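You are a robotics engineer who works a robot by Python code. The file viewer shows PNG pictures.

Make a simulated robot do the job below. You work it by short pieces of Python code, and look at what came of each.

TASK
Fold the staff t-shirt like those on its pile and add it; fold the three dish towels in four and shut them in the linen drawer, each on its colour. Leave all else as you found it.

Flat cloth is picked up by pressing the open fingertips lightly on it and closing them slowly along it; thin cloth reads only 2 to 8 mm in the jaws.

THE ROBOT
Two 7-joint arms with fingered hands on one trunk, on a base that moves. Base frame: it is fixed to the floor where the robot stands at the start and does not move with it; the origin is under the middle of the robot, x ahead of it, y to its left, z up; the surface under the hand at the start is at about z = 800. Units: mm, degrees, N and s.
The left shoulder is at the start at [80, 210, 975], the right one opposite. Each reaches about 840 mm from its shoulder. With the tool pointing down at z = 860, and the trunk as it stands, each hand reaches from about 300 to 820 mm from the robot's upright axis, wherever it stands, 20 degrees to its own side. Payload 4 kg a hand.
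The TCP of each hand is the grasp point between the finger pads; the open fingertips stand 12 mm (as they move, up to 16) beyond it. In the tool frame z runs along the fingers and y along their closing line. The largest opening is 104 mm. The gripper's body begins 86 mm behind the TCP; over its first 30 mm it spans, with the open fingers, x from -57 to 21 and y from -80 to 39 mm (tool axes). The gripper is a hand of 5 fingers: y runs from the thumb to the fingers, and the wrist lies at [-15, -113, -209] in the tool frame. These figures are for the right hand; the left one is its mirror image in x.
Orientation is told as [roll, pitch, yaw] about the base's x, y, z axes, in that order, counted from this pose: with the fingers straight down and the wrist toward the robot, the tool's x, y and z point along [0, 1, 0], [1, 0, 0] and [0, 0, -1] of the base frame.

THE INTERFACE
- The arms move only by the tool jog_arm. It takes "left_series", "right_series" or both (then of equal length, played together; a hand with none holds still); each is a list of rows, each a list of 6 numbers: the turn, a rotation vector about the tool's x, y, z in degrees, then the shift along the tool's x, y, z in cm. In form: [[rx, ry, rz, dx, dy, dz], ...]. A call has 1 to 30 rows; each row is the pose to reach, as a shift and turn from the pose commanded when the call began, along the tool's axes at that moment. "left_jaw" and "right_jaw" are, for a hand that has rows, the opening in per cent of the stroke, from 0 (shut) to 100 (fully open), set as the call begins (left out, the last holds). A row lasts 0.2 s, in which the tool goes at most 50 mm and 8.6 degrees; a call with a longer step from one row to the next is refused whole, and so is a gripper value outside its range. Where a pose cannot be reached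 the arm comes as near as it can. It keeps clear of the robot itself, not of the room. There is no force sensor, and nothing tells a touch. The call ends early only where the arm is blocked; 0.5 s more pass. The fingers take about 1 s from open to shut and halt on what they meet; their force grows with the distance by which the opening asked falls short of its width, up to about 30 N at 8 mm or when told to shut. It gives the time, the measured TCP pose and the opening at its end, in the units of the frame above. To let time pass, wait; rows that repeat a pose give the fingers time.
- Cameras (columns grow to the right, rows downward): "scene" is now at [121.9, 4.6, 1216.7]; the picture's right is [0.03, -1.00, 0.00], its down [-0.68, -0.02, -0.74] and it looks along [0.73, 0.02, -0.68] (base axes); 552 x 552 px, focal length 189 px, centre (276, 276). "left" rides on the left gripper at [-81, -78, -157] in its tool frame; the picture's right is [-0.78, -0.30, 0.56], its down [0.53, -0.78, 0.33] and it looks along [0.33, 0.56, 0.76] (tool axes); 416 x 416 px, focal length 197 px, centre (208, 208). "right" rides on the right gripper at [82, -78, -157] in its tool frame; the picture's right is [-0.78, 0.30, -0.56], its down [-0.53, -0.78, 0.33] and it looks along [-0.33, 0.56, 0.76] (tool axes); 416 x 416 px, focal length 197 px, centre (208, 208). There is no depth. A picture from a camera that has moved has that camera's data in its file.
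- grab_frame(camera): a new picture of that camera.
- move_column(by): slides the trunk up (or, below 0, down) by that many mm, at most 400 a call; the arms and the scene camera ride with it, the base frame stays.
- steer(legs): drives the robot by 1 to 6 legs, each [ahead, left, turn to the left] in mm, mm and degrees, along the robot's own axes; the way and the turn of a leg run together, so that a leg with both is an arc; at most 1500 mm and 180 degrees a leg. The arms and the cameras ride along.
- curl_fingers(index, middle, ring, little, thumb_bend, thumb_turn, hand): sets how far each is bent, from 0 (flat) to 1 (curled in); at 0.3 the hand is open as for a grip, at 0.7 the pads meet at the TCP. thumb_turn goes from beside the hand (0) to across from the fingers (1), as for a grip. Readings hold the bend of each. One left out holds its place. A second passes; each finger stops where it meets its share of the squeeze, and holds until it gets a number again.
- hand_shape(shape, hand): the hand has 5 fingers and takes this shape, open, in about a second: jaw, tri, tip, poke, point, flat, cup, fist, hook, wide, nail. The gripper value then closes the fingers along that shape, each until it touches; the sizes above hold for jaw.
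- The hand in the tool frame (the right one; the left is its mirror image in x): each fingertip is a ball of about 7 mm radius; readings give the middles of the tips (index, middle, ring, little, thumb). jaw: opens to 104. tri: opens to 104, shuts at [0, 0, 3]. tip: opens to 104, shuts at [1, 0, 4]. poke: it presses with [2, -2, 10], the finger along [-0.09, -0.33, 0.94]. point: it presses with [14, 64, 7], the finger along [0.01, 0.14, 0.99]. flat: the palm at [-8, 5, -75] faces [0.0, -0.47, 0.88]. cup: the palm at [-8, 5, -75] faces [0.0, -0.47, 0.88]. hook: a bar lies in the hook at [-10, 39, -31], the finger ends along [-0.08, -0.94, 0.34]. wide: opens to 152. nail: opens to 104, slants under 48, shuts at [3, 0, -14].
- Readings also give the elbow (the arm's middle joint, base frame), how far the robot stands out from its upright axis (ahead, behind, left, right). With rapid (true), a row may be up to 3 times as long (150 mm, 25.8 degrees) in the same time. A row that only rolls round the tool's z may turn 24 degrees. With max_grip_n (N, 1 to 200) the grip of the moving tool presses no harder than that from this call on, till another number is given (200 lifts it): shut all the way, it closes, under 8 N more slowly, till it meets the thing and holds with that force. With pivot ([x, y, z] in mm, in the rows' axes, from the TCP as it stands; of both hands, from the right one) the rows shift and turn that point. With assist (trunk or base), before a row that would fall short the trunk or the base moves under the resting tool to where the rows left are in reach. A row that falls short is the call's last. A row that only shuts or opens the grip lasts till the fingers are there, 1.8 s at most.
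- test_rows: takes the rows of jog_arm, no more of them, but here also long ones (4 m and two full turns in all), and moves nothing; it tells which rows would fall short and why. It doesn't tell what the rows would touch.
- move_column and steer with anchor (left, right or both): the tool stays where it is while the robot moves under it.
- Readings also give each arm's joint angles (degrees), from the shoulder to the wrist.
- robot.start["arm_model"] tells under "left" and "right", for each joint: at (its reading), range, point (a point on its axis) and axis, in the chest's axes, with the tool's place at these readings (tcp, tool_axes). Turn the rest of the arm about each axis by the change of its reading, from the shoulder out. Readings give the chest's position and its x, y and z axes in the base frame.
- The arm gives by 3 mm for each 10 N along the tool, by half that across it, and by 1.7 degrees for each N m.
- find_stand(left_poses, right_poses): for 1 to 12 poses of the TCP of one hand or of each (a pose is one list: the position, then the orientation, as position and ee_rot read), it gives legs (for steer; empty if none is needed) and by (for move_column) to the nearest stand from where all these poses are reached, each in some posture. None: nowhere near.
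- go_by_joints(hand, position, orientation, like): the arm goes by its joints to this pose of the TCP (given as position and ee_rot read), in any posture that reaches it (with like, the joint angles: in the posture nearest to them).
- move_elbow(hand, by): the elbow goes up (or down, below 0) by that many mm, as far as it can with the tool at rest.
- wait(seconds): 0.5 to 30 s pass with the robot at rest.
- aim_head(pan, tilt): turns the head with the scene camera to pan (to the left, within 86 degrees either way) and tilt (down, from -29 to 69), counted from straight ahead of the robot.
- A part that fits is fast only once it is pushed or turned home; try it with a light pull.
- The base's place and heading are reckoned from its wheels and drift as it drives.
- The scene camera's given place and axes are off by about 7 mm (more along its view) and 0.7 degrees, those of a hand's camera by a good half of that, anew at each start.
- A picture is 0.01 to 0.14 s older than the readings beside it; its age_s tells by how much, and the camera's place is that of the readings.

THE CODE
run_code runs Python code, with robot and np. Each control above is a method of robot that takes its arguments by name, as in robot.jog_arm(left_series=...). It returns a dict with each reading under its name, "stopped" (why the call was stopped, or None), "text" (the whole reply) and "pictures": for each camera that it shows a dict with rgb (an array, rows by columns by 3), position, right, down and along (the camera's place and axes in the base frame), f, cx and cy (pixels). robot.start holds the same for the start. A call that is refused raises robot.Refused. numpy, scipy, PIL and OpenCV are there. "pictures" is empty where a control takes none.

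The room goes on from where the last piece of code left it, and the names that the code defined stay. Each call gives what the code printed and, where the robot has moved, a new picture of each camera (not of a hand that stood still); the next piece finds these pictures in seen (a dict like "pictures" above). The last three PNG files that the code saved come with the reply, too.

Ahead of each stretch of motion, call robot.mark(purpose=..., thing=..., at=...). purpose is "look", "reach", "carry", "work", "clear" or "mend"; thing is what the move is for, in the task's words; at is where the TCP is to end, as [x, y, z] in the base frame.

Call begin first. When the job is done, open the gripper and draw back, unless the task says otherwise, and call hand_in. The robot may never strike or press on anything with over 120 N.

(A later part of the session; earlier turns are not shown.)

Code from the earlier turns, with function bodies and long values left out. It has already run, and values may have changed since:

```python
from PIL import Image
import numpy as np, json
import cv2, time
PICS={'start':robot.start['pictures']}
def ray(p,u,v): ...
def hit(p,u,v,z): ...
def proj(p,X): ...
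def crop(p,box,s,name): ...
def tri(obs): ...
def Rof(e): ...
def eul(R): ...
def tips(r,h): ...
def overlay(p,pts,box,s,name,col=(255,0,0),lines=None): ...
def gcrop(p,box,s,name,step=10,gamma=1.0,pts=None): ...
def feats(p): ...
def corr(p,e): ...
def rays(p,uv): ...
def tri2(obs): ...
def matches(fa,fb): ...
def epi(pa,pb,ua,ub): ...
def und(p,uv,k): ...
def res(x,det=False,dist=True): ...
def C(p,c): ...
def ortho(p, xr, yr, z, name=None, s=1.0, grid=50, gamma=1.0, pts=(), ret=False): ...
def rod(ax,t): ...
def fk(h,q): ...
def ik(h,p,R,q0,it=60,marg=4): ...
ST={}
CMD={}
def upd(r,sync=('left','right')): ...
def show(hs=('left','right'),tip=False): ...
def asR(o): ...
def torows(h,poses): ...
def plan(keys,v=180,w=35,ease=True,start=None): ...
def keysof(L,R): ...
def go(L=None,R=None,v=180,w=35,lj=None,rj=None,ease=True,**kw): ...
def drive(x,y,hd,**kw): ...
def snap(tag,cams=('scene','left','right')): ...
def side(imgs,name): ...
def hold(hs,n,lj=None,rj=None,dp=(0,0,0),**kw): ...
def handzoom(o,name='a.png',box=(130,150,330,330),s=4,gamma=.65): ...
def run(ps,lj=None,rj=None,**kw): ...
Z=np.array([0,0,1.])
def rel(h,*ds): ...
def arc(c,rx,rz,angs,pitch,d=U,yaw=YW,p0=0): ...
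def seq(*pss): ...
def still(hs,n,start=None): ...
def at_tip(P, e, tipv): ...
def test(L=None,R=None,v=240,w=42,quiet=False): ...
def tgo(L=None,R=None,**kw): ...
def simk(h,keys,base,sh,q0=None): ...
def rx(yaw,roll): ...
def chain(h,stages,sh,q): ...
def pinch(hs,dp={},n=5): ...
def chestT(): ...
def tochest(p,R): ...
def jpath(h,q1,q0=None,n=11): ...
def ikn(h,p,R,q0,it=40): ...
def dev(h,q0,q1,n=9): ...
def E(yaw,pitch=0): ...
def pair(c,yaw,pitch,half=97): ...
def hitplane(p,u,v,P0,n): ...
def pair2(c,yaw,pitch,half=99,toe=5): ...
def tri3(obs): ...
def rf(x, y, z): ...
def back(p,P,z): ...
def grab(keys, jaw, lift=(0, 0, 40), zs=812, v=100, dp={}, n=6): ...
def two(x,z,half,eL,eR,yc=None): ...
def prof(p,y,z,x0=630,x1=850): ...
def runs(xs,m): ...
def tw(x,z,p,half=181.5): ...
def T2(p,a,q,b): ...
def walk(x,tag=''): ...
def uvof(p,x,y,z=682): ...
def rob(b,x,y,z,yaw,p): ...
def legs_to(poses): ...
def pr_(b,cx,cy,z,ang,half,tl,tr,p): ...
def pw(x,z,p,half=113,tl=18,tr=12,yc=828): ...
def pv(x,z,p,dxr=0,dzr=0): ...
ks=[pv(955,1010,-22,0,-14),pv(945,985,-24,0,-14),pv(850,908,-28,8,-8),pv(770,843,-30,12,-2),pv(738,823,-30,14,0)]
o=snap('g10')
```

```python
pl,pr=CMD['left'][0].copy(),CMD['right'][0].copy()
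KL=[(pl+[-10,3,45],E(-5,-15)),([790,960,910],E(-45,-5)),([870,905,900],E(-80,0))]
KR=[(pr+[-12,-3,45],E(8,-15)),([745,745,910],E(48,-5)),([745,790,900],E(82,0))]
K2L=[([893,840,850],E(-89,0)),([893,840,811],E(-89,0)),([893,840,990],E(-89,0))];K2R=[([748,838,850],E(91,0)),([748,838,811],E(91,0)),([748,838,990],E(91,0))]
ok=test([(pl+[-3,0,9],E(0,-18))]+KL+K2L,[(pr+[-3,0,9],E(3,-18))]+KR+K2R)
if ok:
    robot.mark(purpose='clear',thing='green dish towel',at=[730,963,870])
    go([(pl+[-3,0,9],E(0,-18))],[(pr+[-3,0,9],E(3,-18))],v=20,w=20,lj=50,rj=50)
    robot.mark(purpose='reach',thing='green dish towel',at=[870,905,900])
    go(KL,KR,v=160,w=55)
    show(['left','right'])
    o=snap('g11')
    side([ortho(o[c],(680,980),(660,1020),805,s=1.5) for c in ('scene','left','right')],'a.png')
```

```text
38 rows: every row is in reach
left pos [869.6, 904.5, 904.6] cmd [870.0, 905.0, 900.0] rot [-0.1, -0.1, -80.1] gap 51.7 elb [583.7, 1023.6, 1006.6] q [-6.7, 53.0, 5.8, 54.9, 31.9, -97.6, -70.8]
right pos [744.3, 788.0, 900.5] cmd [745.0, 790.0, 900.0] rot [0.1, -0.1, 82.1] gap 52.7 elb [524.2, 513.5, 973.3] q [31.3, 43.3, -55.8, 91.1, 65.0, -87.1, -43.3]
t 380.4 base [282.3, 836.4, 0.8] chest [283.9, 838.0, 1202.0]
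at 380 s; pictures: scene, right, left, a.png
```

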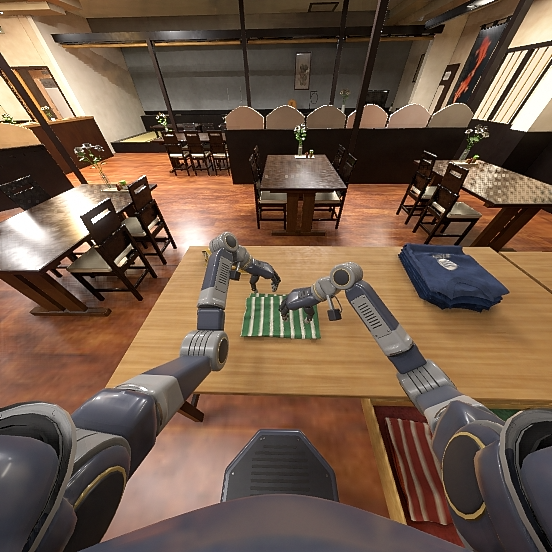

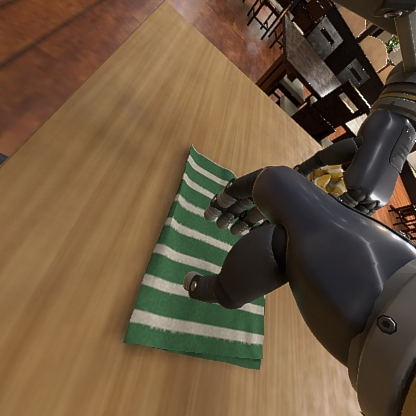

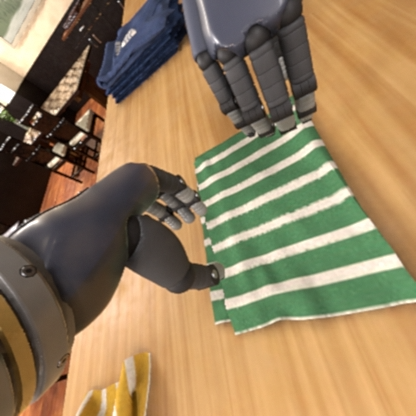

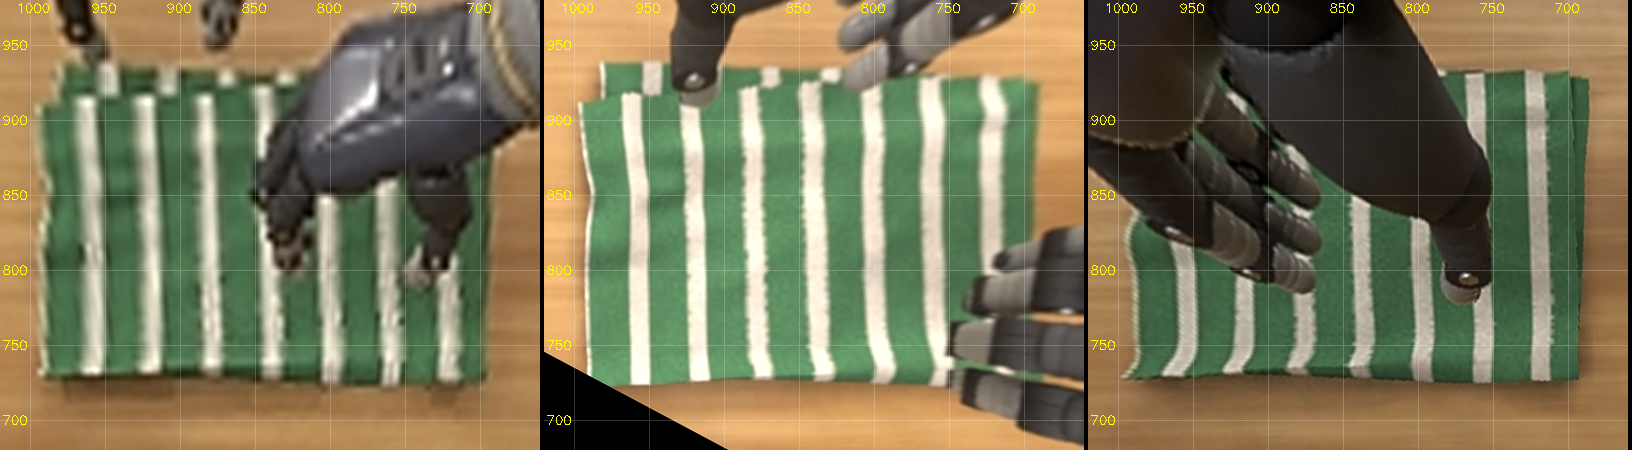

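```python
robot.mark(purpose='reach',thing='green dish towel',at=[897,841,811])
grab({'left':((897,841),E(-90,0)),'right':((748,843),E(90,0))},50,lift=(0,0,60),zs=810.5,v=110,n=6)
o=snap('g12')
side([cv2.resize(o[c]['rgb'],None,fx=1.9,fy=1.9,interpolation=cv2.INTER_CUBIC) for c in ('left','right')],'b.png')
gcrop(o['scene'],(215,255,345,355),7,'a.png',gamma=0.8)
```

```text
left down [896.0, 839.3, 814.0]
right down [745.8, 843.0, 813.3]
left shut [895.7, 839.3, 813.9] [-6.5, 12.8, 4.3] [11.3, 10.6, 4.0] [-0.8, -14.1, 3.2]
right shut [744.8, 842.2, 813.0] [5.7, 11.3, 4.2] [-11.2, 11.6, 3.5] [-1.1, -19.5, 4.4]
left up [897.7, 840.2, 873.6] [-6.1, 5.8, 4.9] [9.0, 5.3, 4.0] [-2.0, -8.3, 3.1]
right up [746.4, 842.8, 871.8] [6.0, 5.4, 5.1] [-9.3, 3.3, 5.0] [1.0, -10.1, 3.8]
at 386 s; pictures: scene, right, left, b.png, a.png
```

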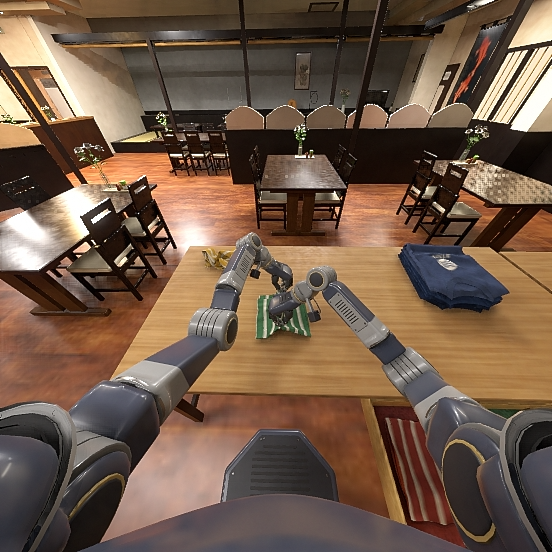

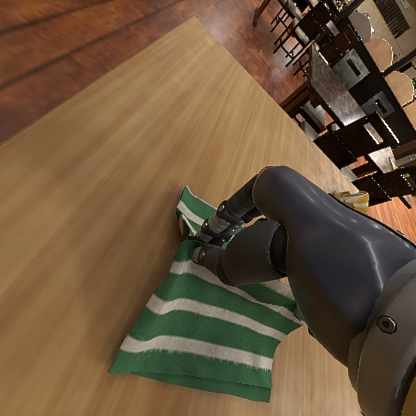

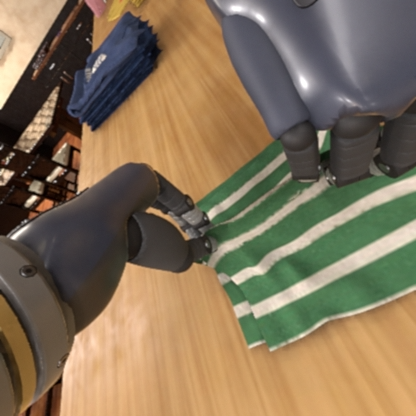

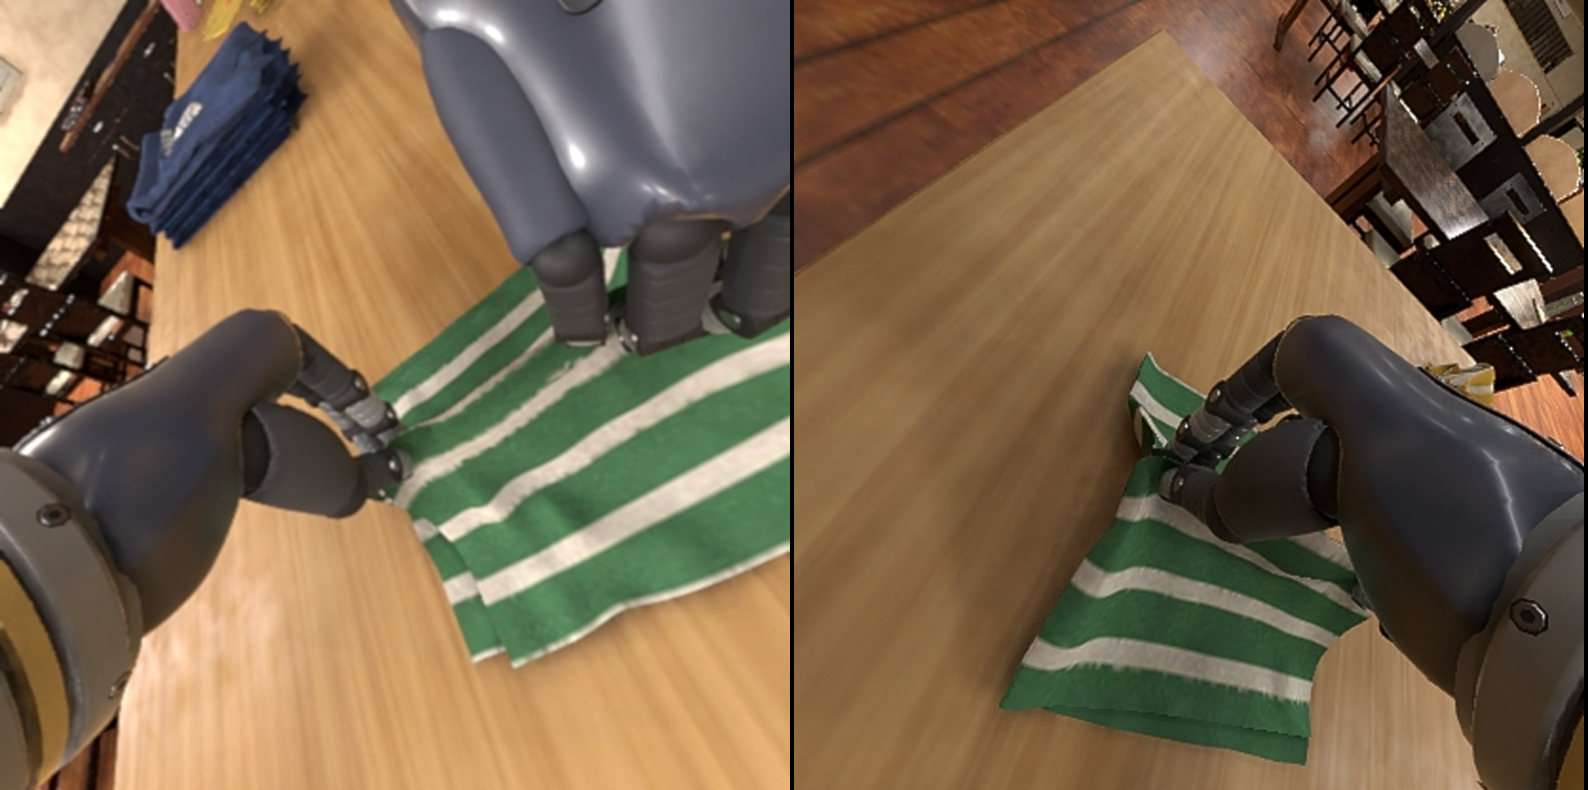

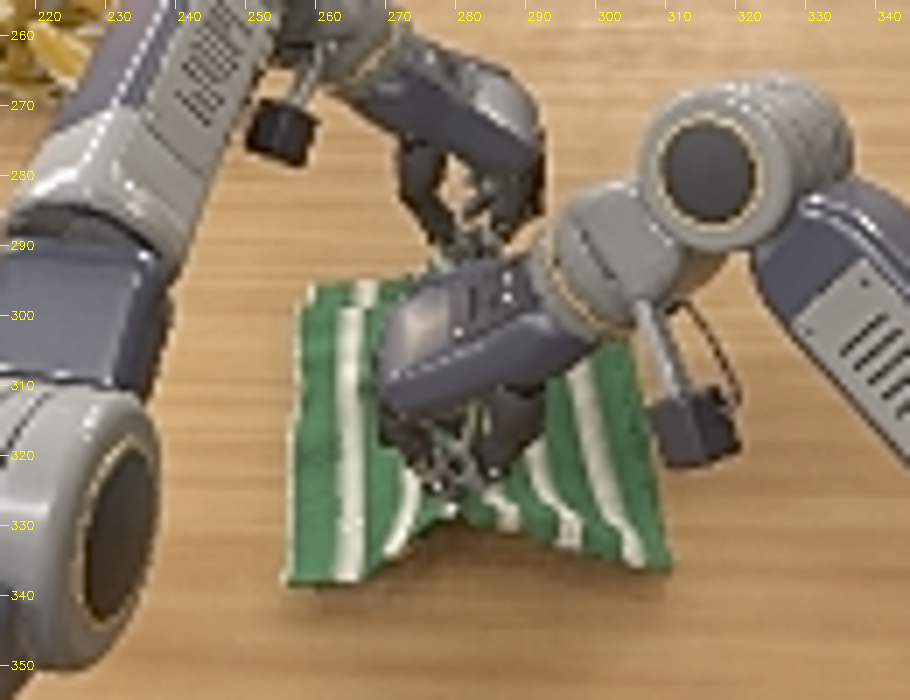

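```python
robot.mark(purpose='work',thing='green dish towel',at=[890,841,975])
tgo([([898,841,925],E(-90,0)),([890,841,975],E(-90,0))],[([746,843,925],E(90,0)),([738,843,975],E(90,0))],v=110)
o=snap('g13')
side([cv2.resize(o[c]['rgb'],None,fx=1.9,fy=1.9,interpolation=cv2.INTER_CUBIC) for c in ('left','right')],'b.png')
gcrop(o['scene'],(215,235,345,335),7,'a.png',gamma=0.8)
show(['left','right'])
```

```text
left pos [888.4, 840.7, 977.8] cmd [890.0, 841.0, 975.0] rot [0.2, 0.3, -90.1] gap 0.0 elb [624.4, 996.0, 1077.2] q [-11.9, 68.8, 3.7, 39.4, 33.1, -99.1, -72.4]
right pos [737.7, 841.9, 972.1] cmd [738.0, 843.0, 975.0] rot [0.0, -0.1, 90.2] gap 0.0 elb [583.2, 537.1, 1024.5] q [19.6, 55.4, -51.8, 88.8, 72.9, -91.2, -37.4]
t 388.1 base [282.3, 836.4, 0.8] chest [283.5, 838.5, 1203.2]
at 388 s; pictures: scene, right, left, b.png, a.png
```

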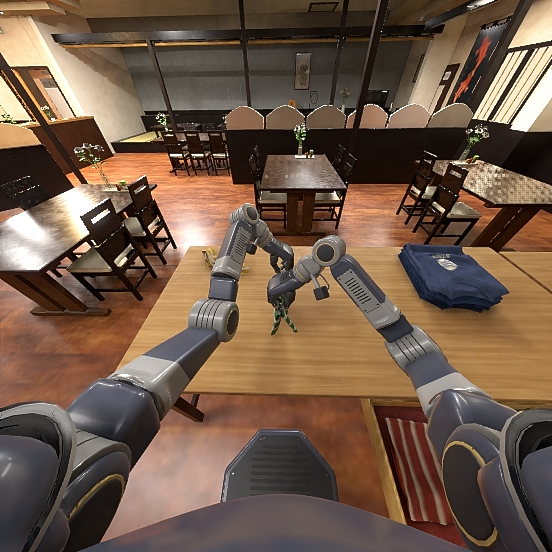

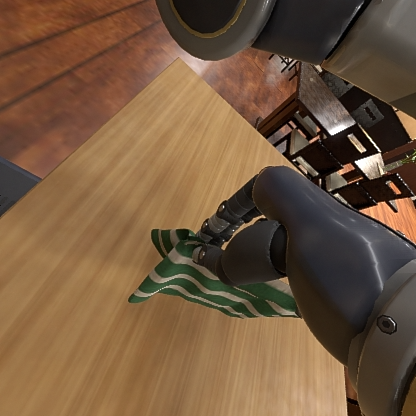

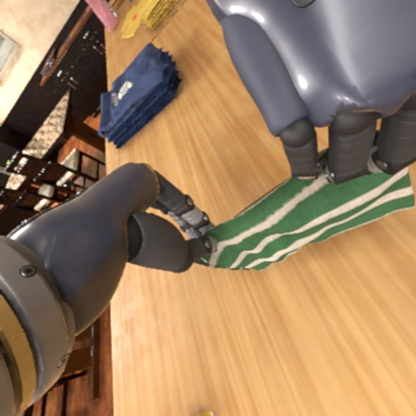

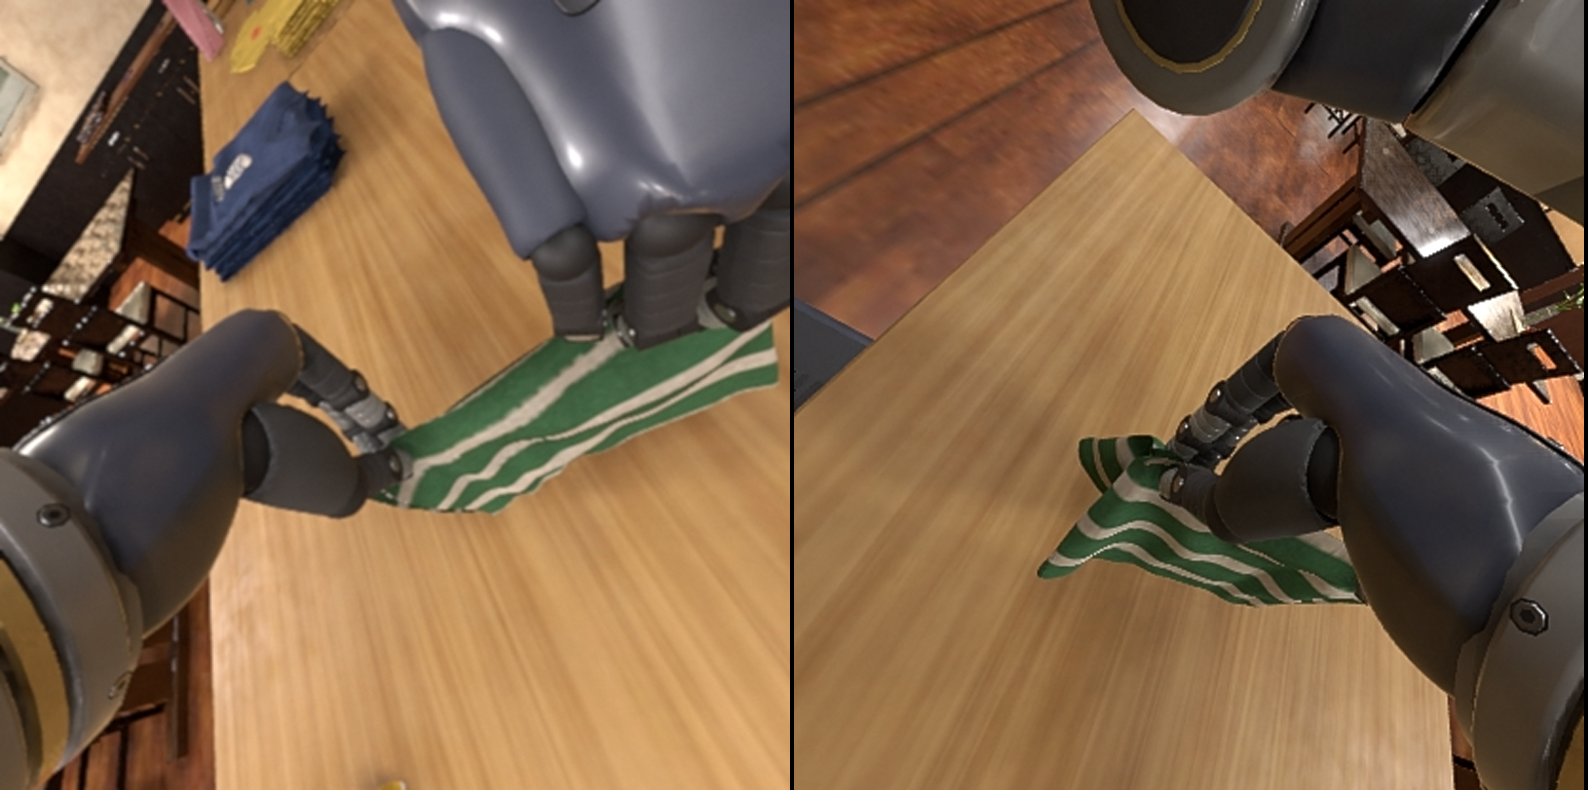

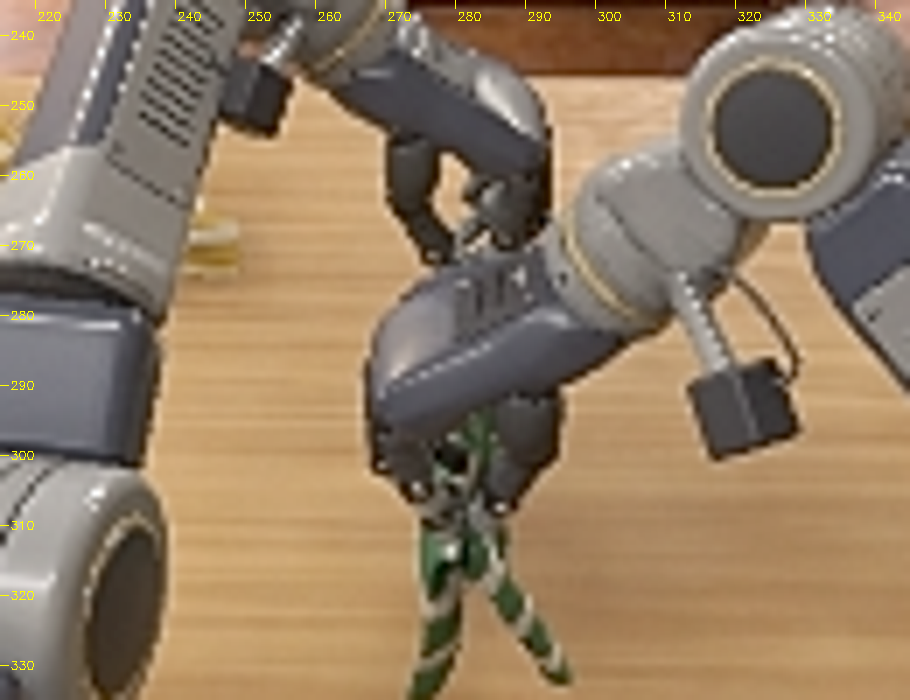

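```python
robot.mark(purpose='carry',thing='green dish towel',at=[520,160,975])
r=upd(robot.steer(legs=legs_to([(-45,775,1.9),(-75,140,1.9)])))
show(['left','right'])
o=snap('g14')
ortho(o['scene'],(150,700),(-300,620),682,'a.png',s=1.5,gamma=0.8)
side([ortho(o[c],(200,620),(-60,380),682,s=1.7,gamma=0.8) for c in ('left','right')],'b.png')
```

```text
left pos [525.5, 160.0, 976.1] cmd [525.5, 160.0, 976.1] rot [0.1, 0.1, -88.9] gap 0.0 elb [253.5, 309.0, 1077.3] q [-11.9, 69.0, 3.8, 39.0, 33.1, -98.9, -72.5]
right pos [374.1, 157.8, 972.7] cmd [374.1, 157.8, 972.7] rot [0.0, 0.1, 91.4] gap 0.0 elb [225.8, -151.2, 1019.6] q [19.6, 55.5, -51.8, 88.7, 72.9, -91.3, -37.4]
t 394.1 base [-88.2, 142.5, 1.9] chest [-80.3, 144.5, 1203.3]
at 395 s; pictures: scene, right, left, a.png, b.png
```

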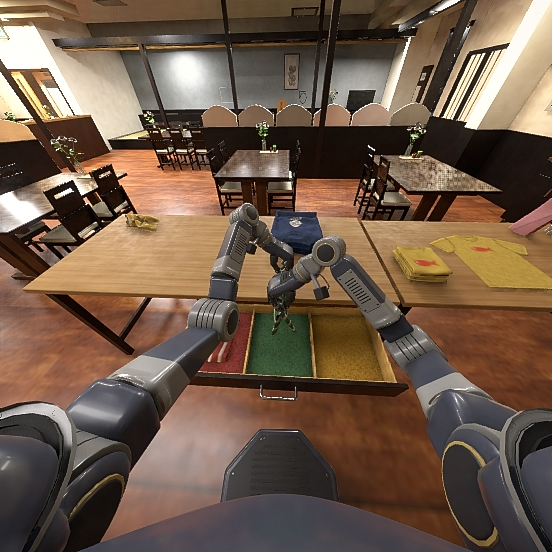

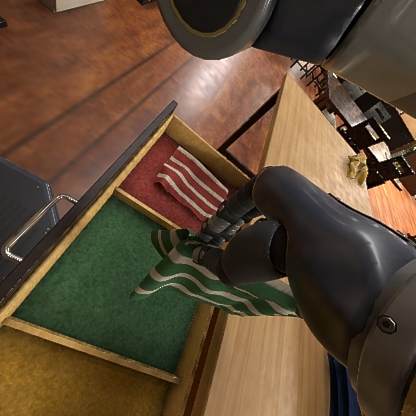

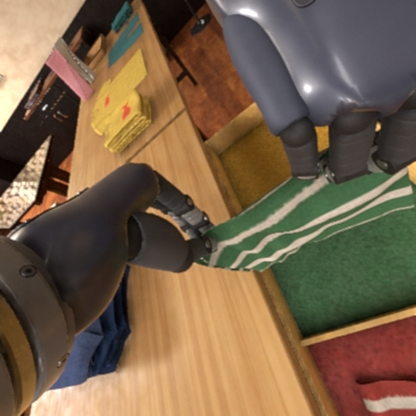

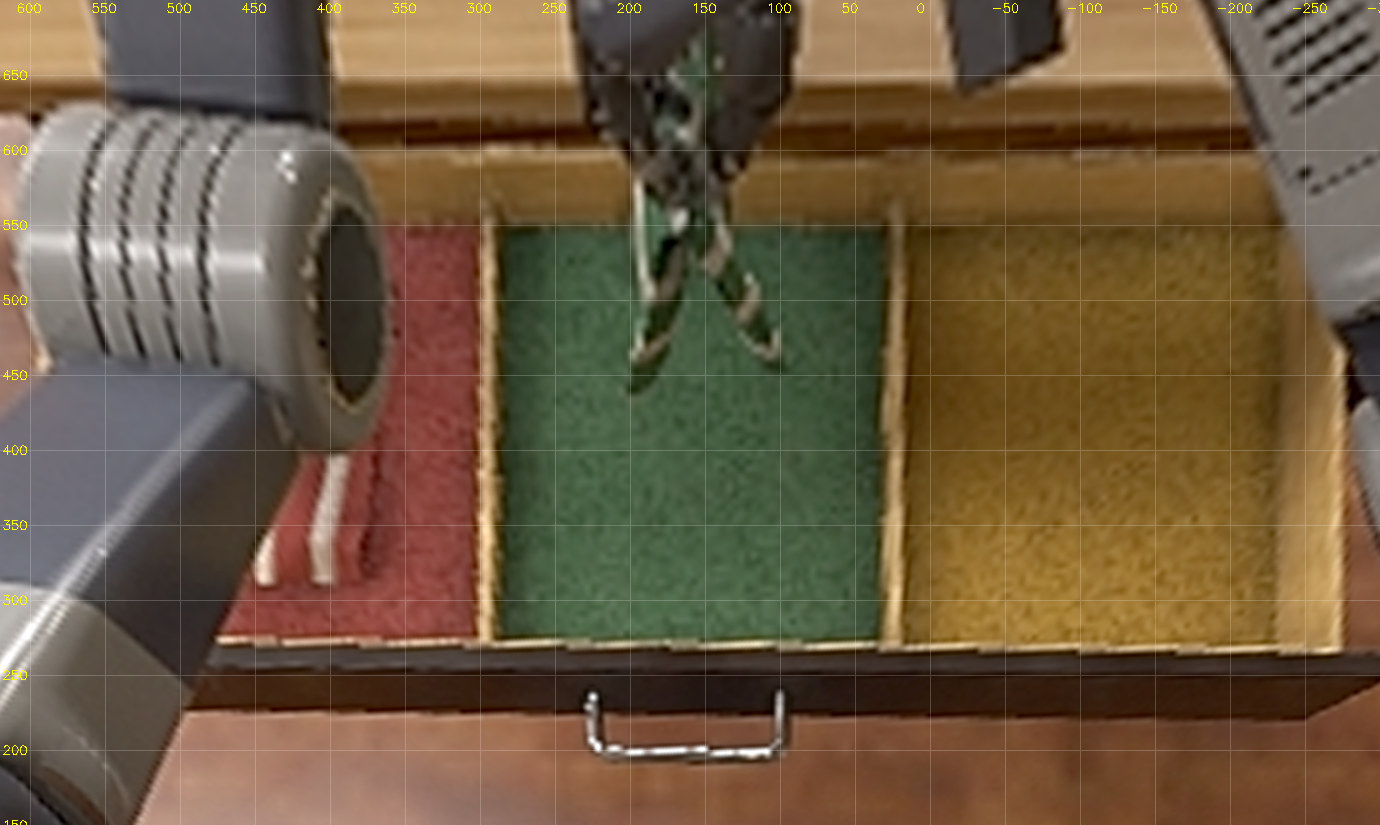

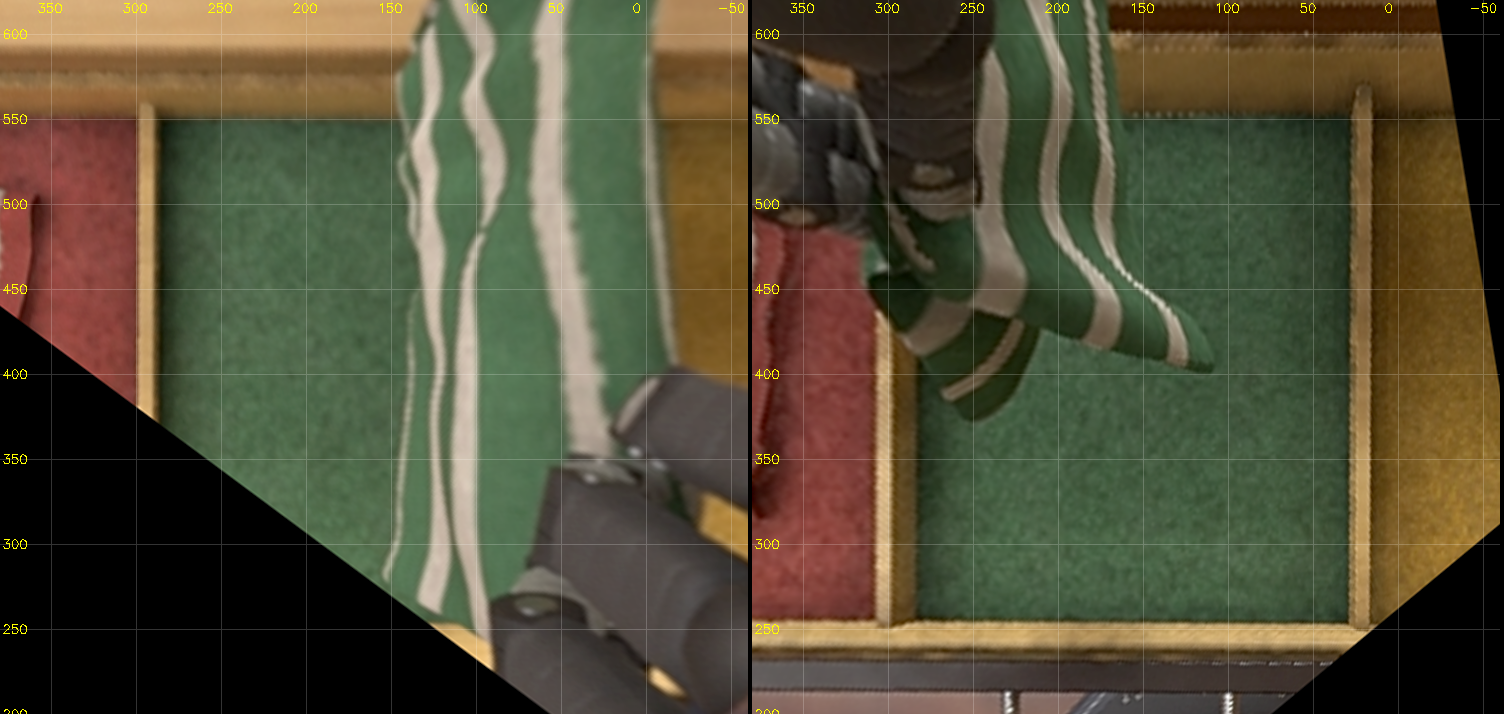

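```python
robot.mark(purpose='carry',thing='green dish towel',at=[460,238,704])
def op(x,y,z,t=0,sep=152): return ([x+sep,y,z],E(-90,-t)),([x,y,z],E(90,t))
ks=[op(320,110,925),op(308,84,850),op(308,88,820),op(308,130,795,5),op(308,192,748,12),op(308,228,712,15),op(308,238,704,15)]
KL=[k[0] for k in ks];KR=[k[1] for k in ks]
if test(KL,KR):
    go(KL,KR,v=[150,120,70,90,100,80,40],w=30)
    show(['left','right'])
    o=snap('g15')
    side([cv2.resize((255*(o[c]['rgb']/255)**0.7).astype(np.uint8),None,fx=1.9,fy=1.9,interpolation=cv2.INTER_CUBIC) for c in ('left','right')],'b.png')
    ortho(o['scene'],(200,600),(-20,330),688,'a.png',s=2.2,gamma=0.7)
```

```text
10 rows: every row is in reach
left pos [459.5, 235.7, 704.1] cmd [460.0, 238.0, 704.0] rot [-0.2, -15.0, -89.8] gap 0.0 elb [191.4, 362.0, 982.3] q [1.1, 46.7, 10.3, 19.6, 44.3, -80.3, -112.9]
right pos [307.2, 238.8, 703.8] cmd [308.0, 238.0, 704.0] rot [0.2, 15.0, 89.8] gap 0.0 elb [173.1, -79.3, 959.5] q [0.8, 36.5, -67.3, 65.4, 45.9, -64.2, -34.6]
t 399.7 base [-88.1, 142.4, 1.9] chest [-82.2, 143.7, 1203.2]
at 400 s; pictures: scene, right, left, b.png, a.png
```

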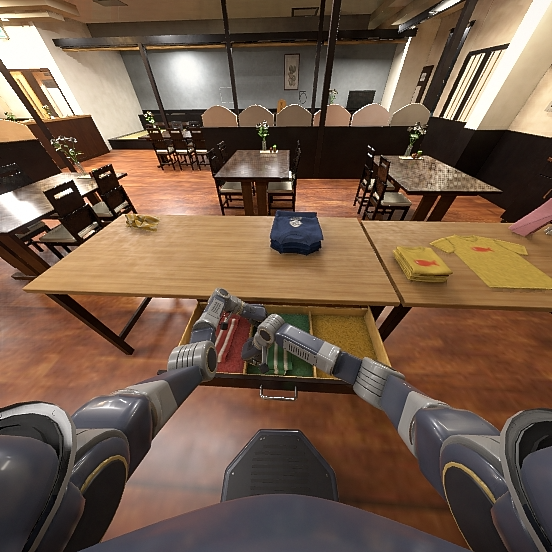

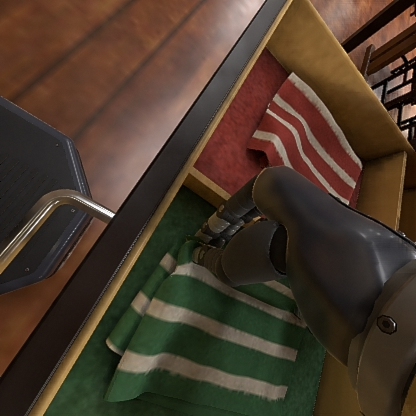

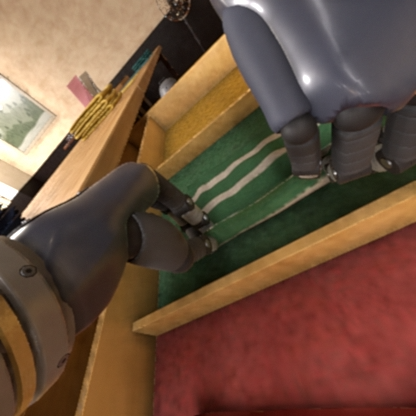

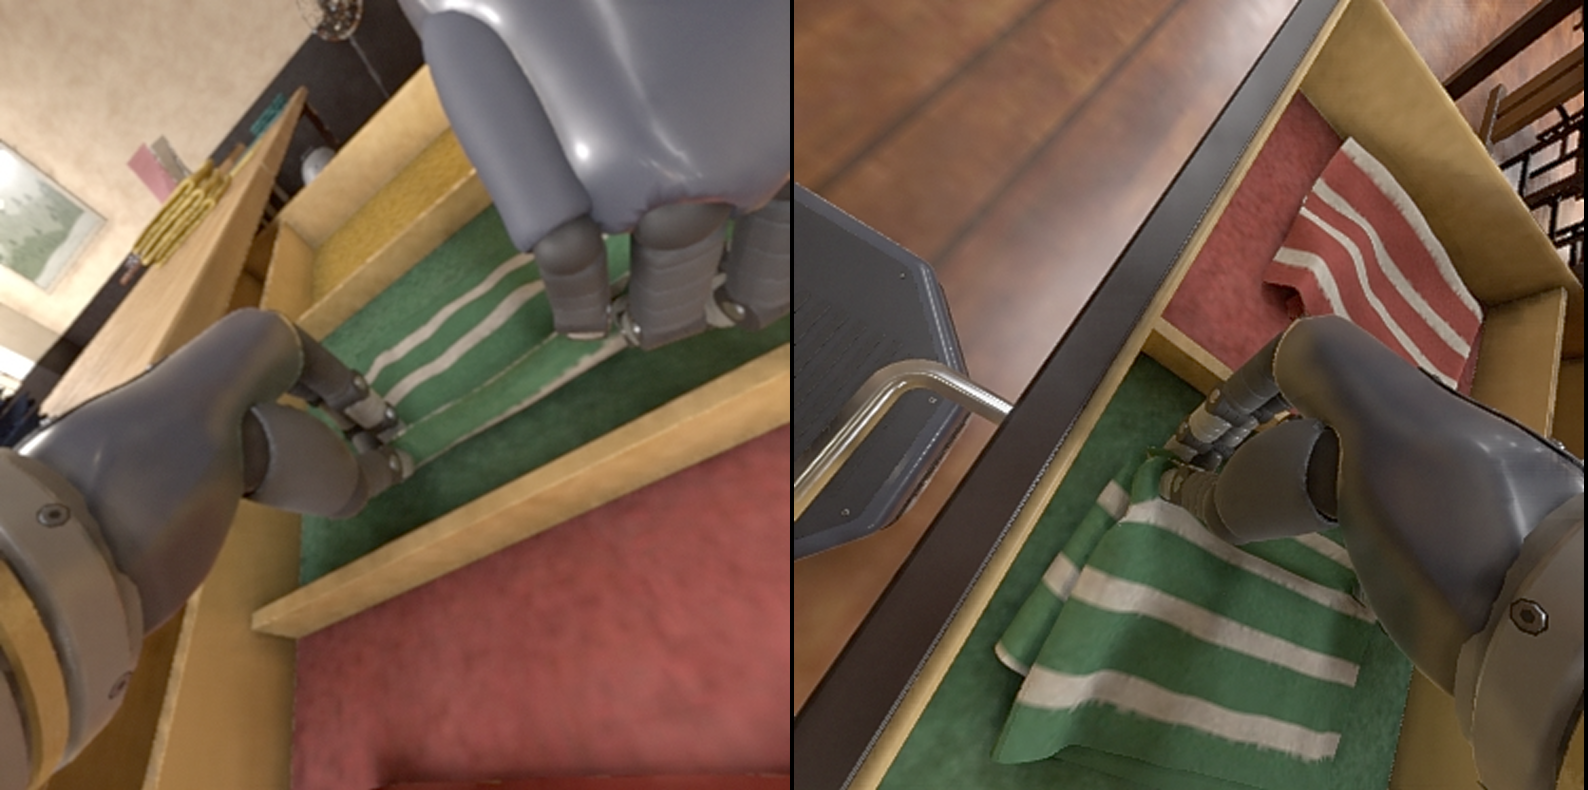

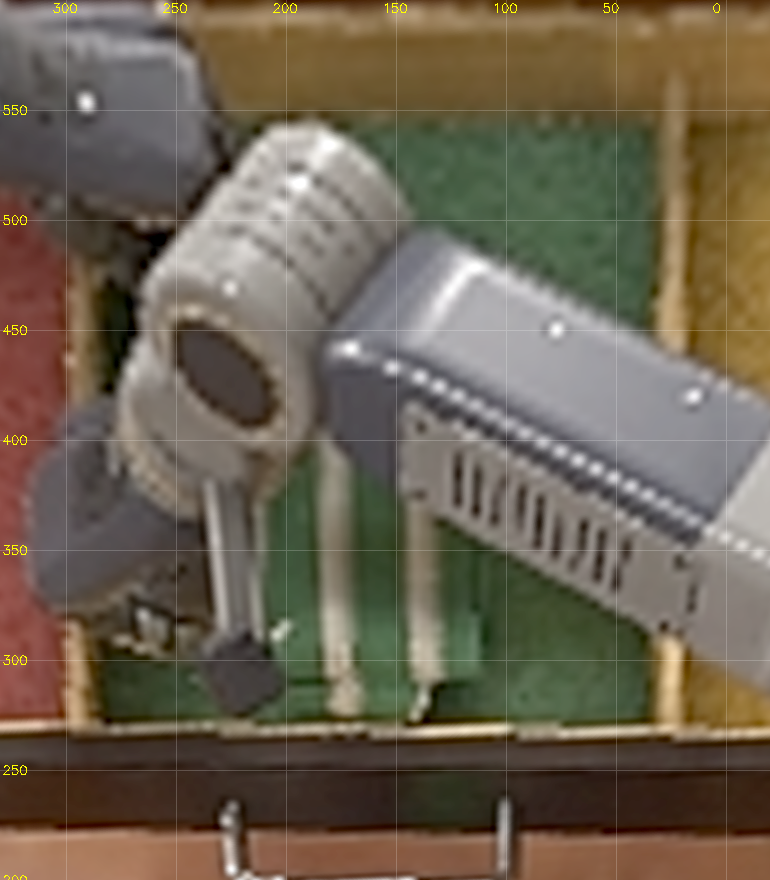

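```python
robot.mark(purpose='clear',thing='green dish towel',at=[440,300,900])
k=op(308,235,712,8)
go([k[0]],[k[1]],v=15,w=12,lj=36,rj=36)
k=op(308,236,750,4)
tgo([k[0],([455,270,830],E(-70,0)),([430,330,920],E(-35,-8))],[k[1],([330,170,840],E(70,0)),([390,60,930],E(35,-8))],v=[80,150,170],w=50)
show(['left','right'])
o=snap('g16')
side([ortho(o[c],(240,560),(10,300),690,s=1.9,gamma=0.7) for c in ('scene','left','right')],'a.png')
side([cv2.resize((255*(o[c]['rgb']/255)**0.7).astype(np.uint8),None,fx=1.9,fy=1.9,interpolation=cv2.INTER_CUBIC) for c in ('left','right')],'b.png')
```

```text
left pos [429.4, 329.3, 919.9] cmd [430.0, 330.0, 920.0] rot [0.0, -8.1, -34.9] gap 37.8 elb [95.6, 351.9, 925.0] q [-2.4, 25.1, 15.0, 101.0, 26.6, -93.0, -40.5]
right pos [391.9, 57.9, 930.3] cmd [390.0, 60.0, 930.0] rot [0.2, -7.9, 35.1] gap 38.2 elb [86.2, -143.3, 924.1] q [38.9, 24.9, -51.5, 113.8, 30.2, -82.6, -6.4]
t 403.9 base [-88.1, 142.4, 1.9] chest [-83.1, 143.0, 1202.1]
at 404 s; pictures: scene, right, left, a.png, b.png
```

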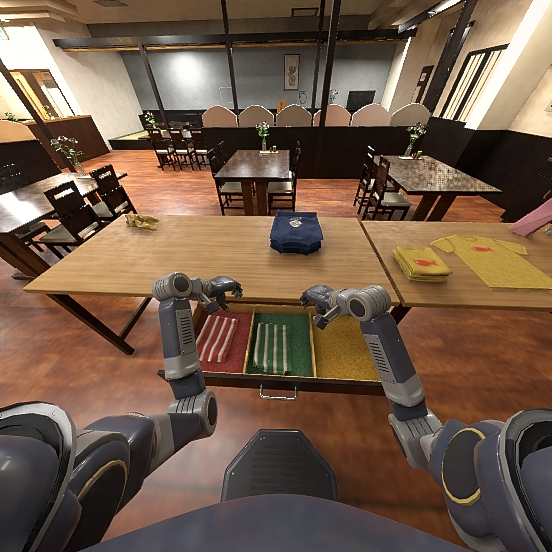

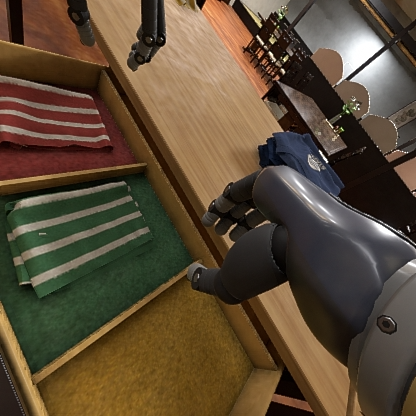

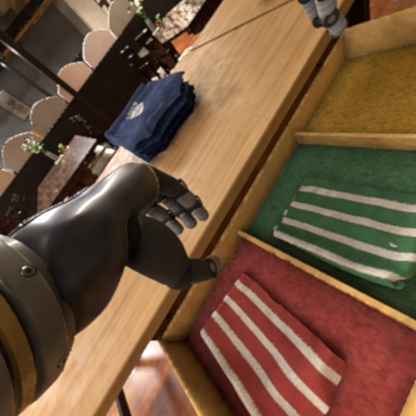

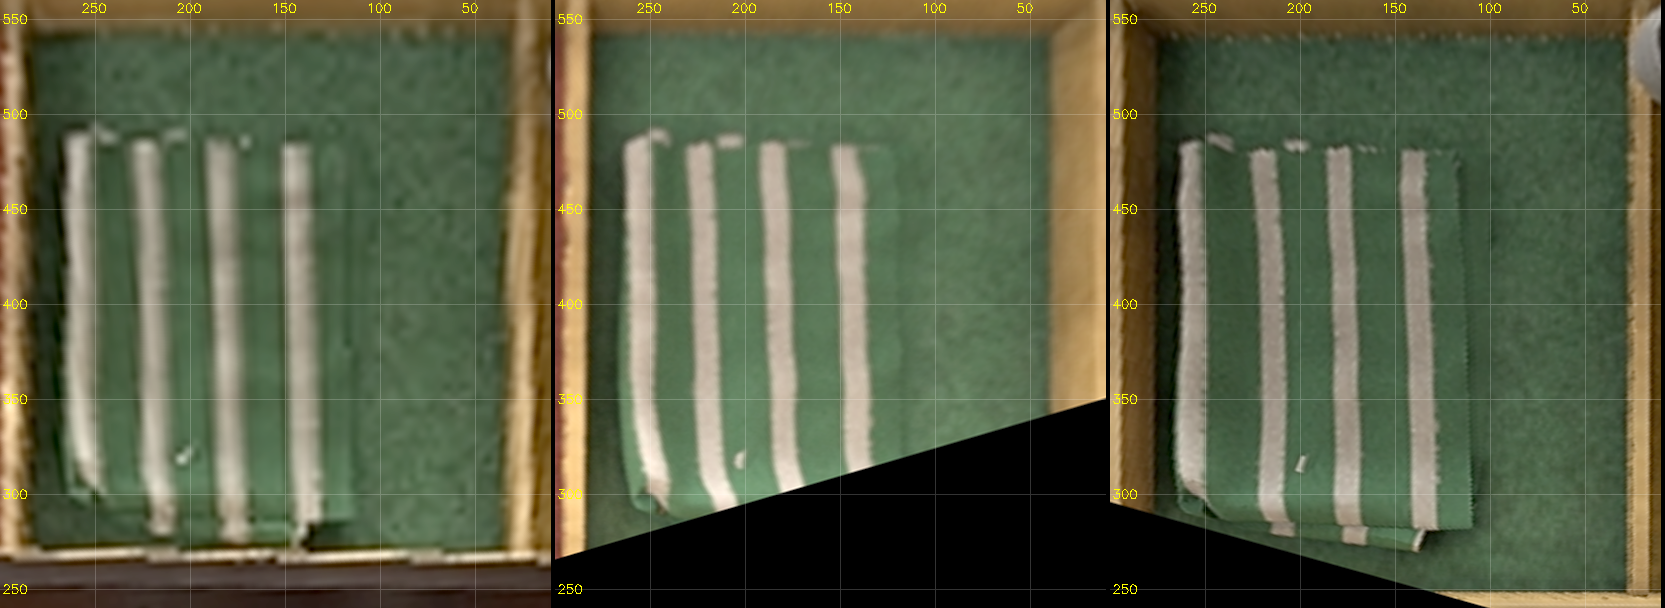

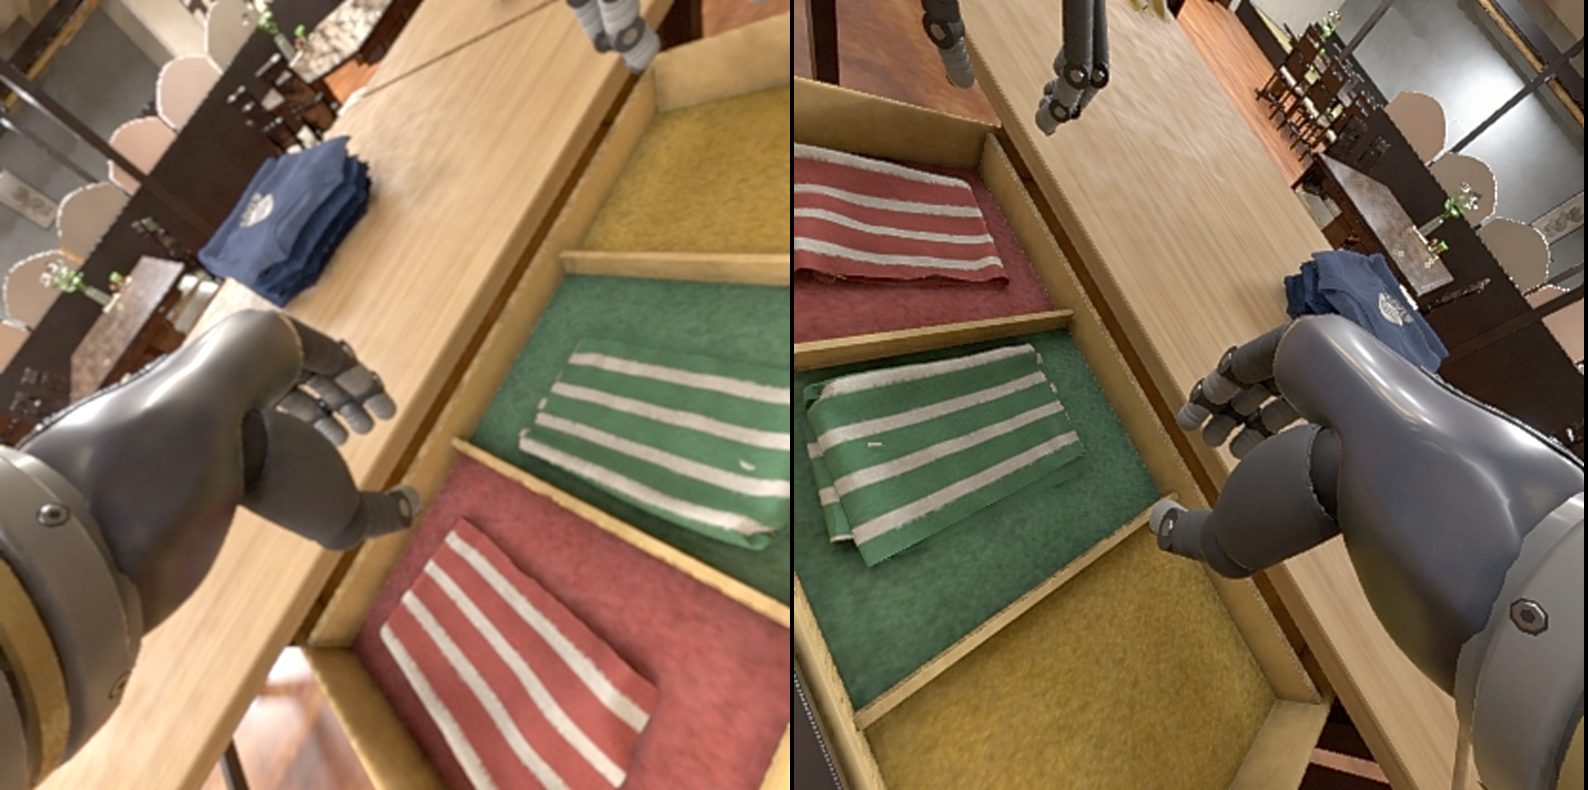

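```python
ims=[ortho(PICS[k][c],(1000,1300),(980,1340),805,s=2.1,gamma=0.8) for k,c in (('g1','right'),('g3','right'),('g10','scene'),('g4','left'))]
Image.fromarray(np.vstack([np.hstack(ims[:2]),np.hstack(ims[2:])])).save('a.png')
def around(p,P,r=70,s=5):
    u,v=proj(p,np.array([P],float))[0]; u,v=int(u),int(v); a=np.pad(p['rgb'],((r,r),(r,r),(0,0)))[max(v,0):max(v,0)+2*r,max(u,0):max(u,0)+2*r]
    a=np.pad(a,((0,2*r-a.shape[0]),(0,2*r-a.shape[1]),(0,0))); return cv2.resize(a,None,fx=s,fy=s,interpolation=cv2.INTER_CUBIC)
side([around(PICS[k][c],(1150,1170,815),r=75,s=3.5) for k,c in (('g1','right'),('g2','right'),('g3','right'))],'b.png')
side([around(PICS[k][c],(1150,1170,815),r=75,s=3.5) for k,c in (('g4','left'),('g5','left'),('g11','left'))],'c.png')
```

```text
at 404 s; pictures: a.png, b.png, c.png
```

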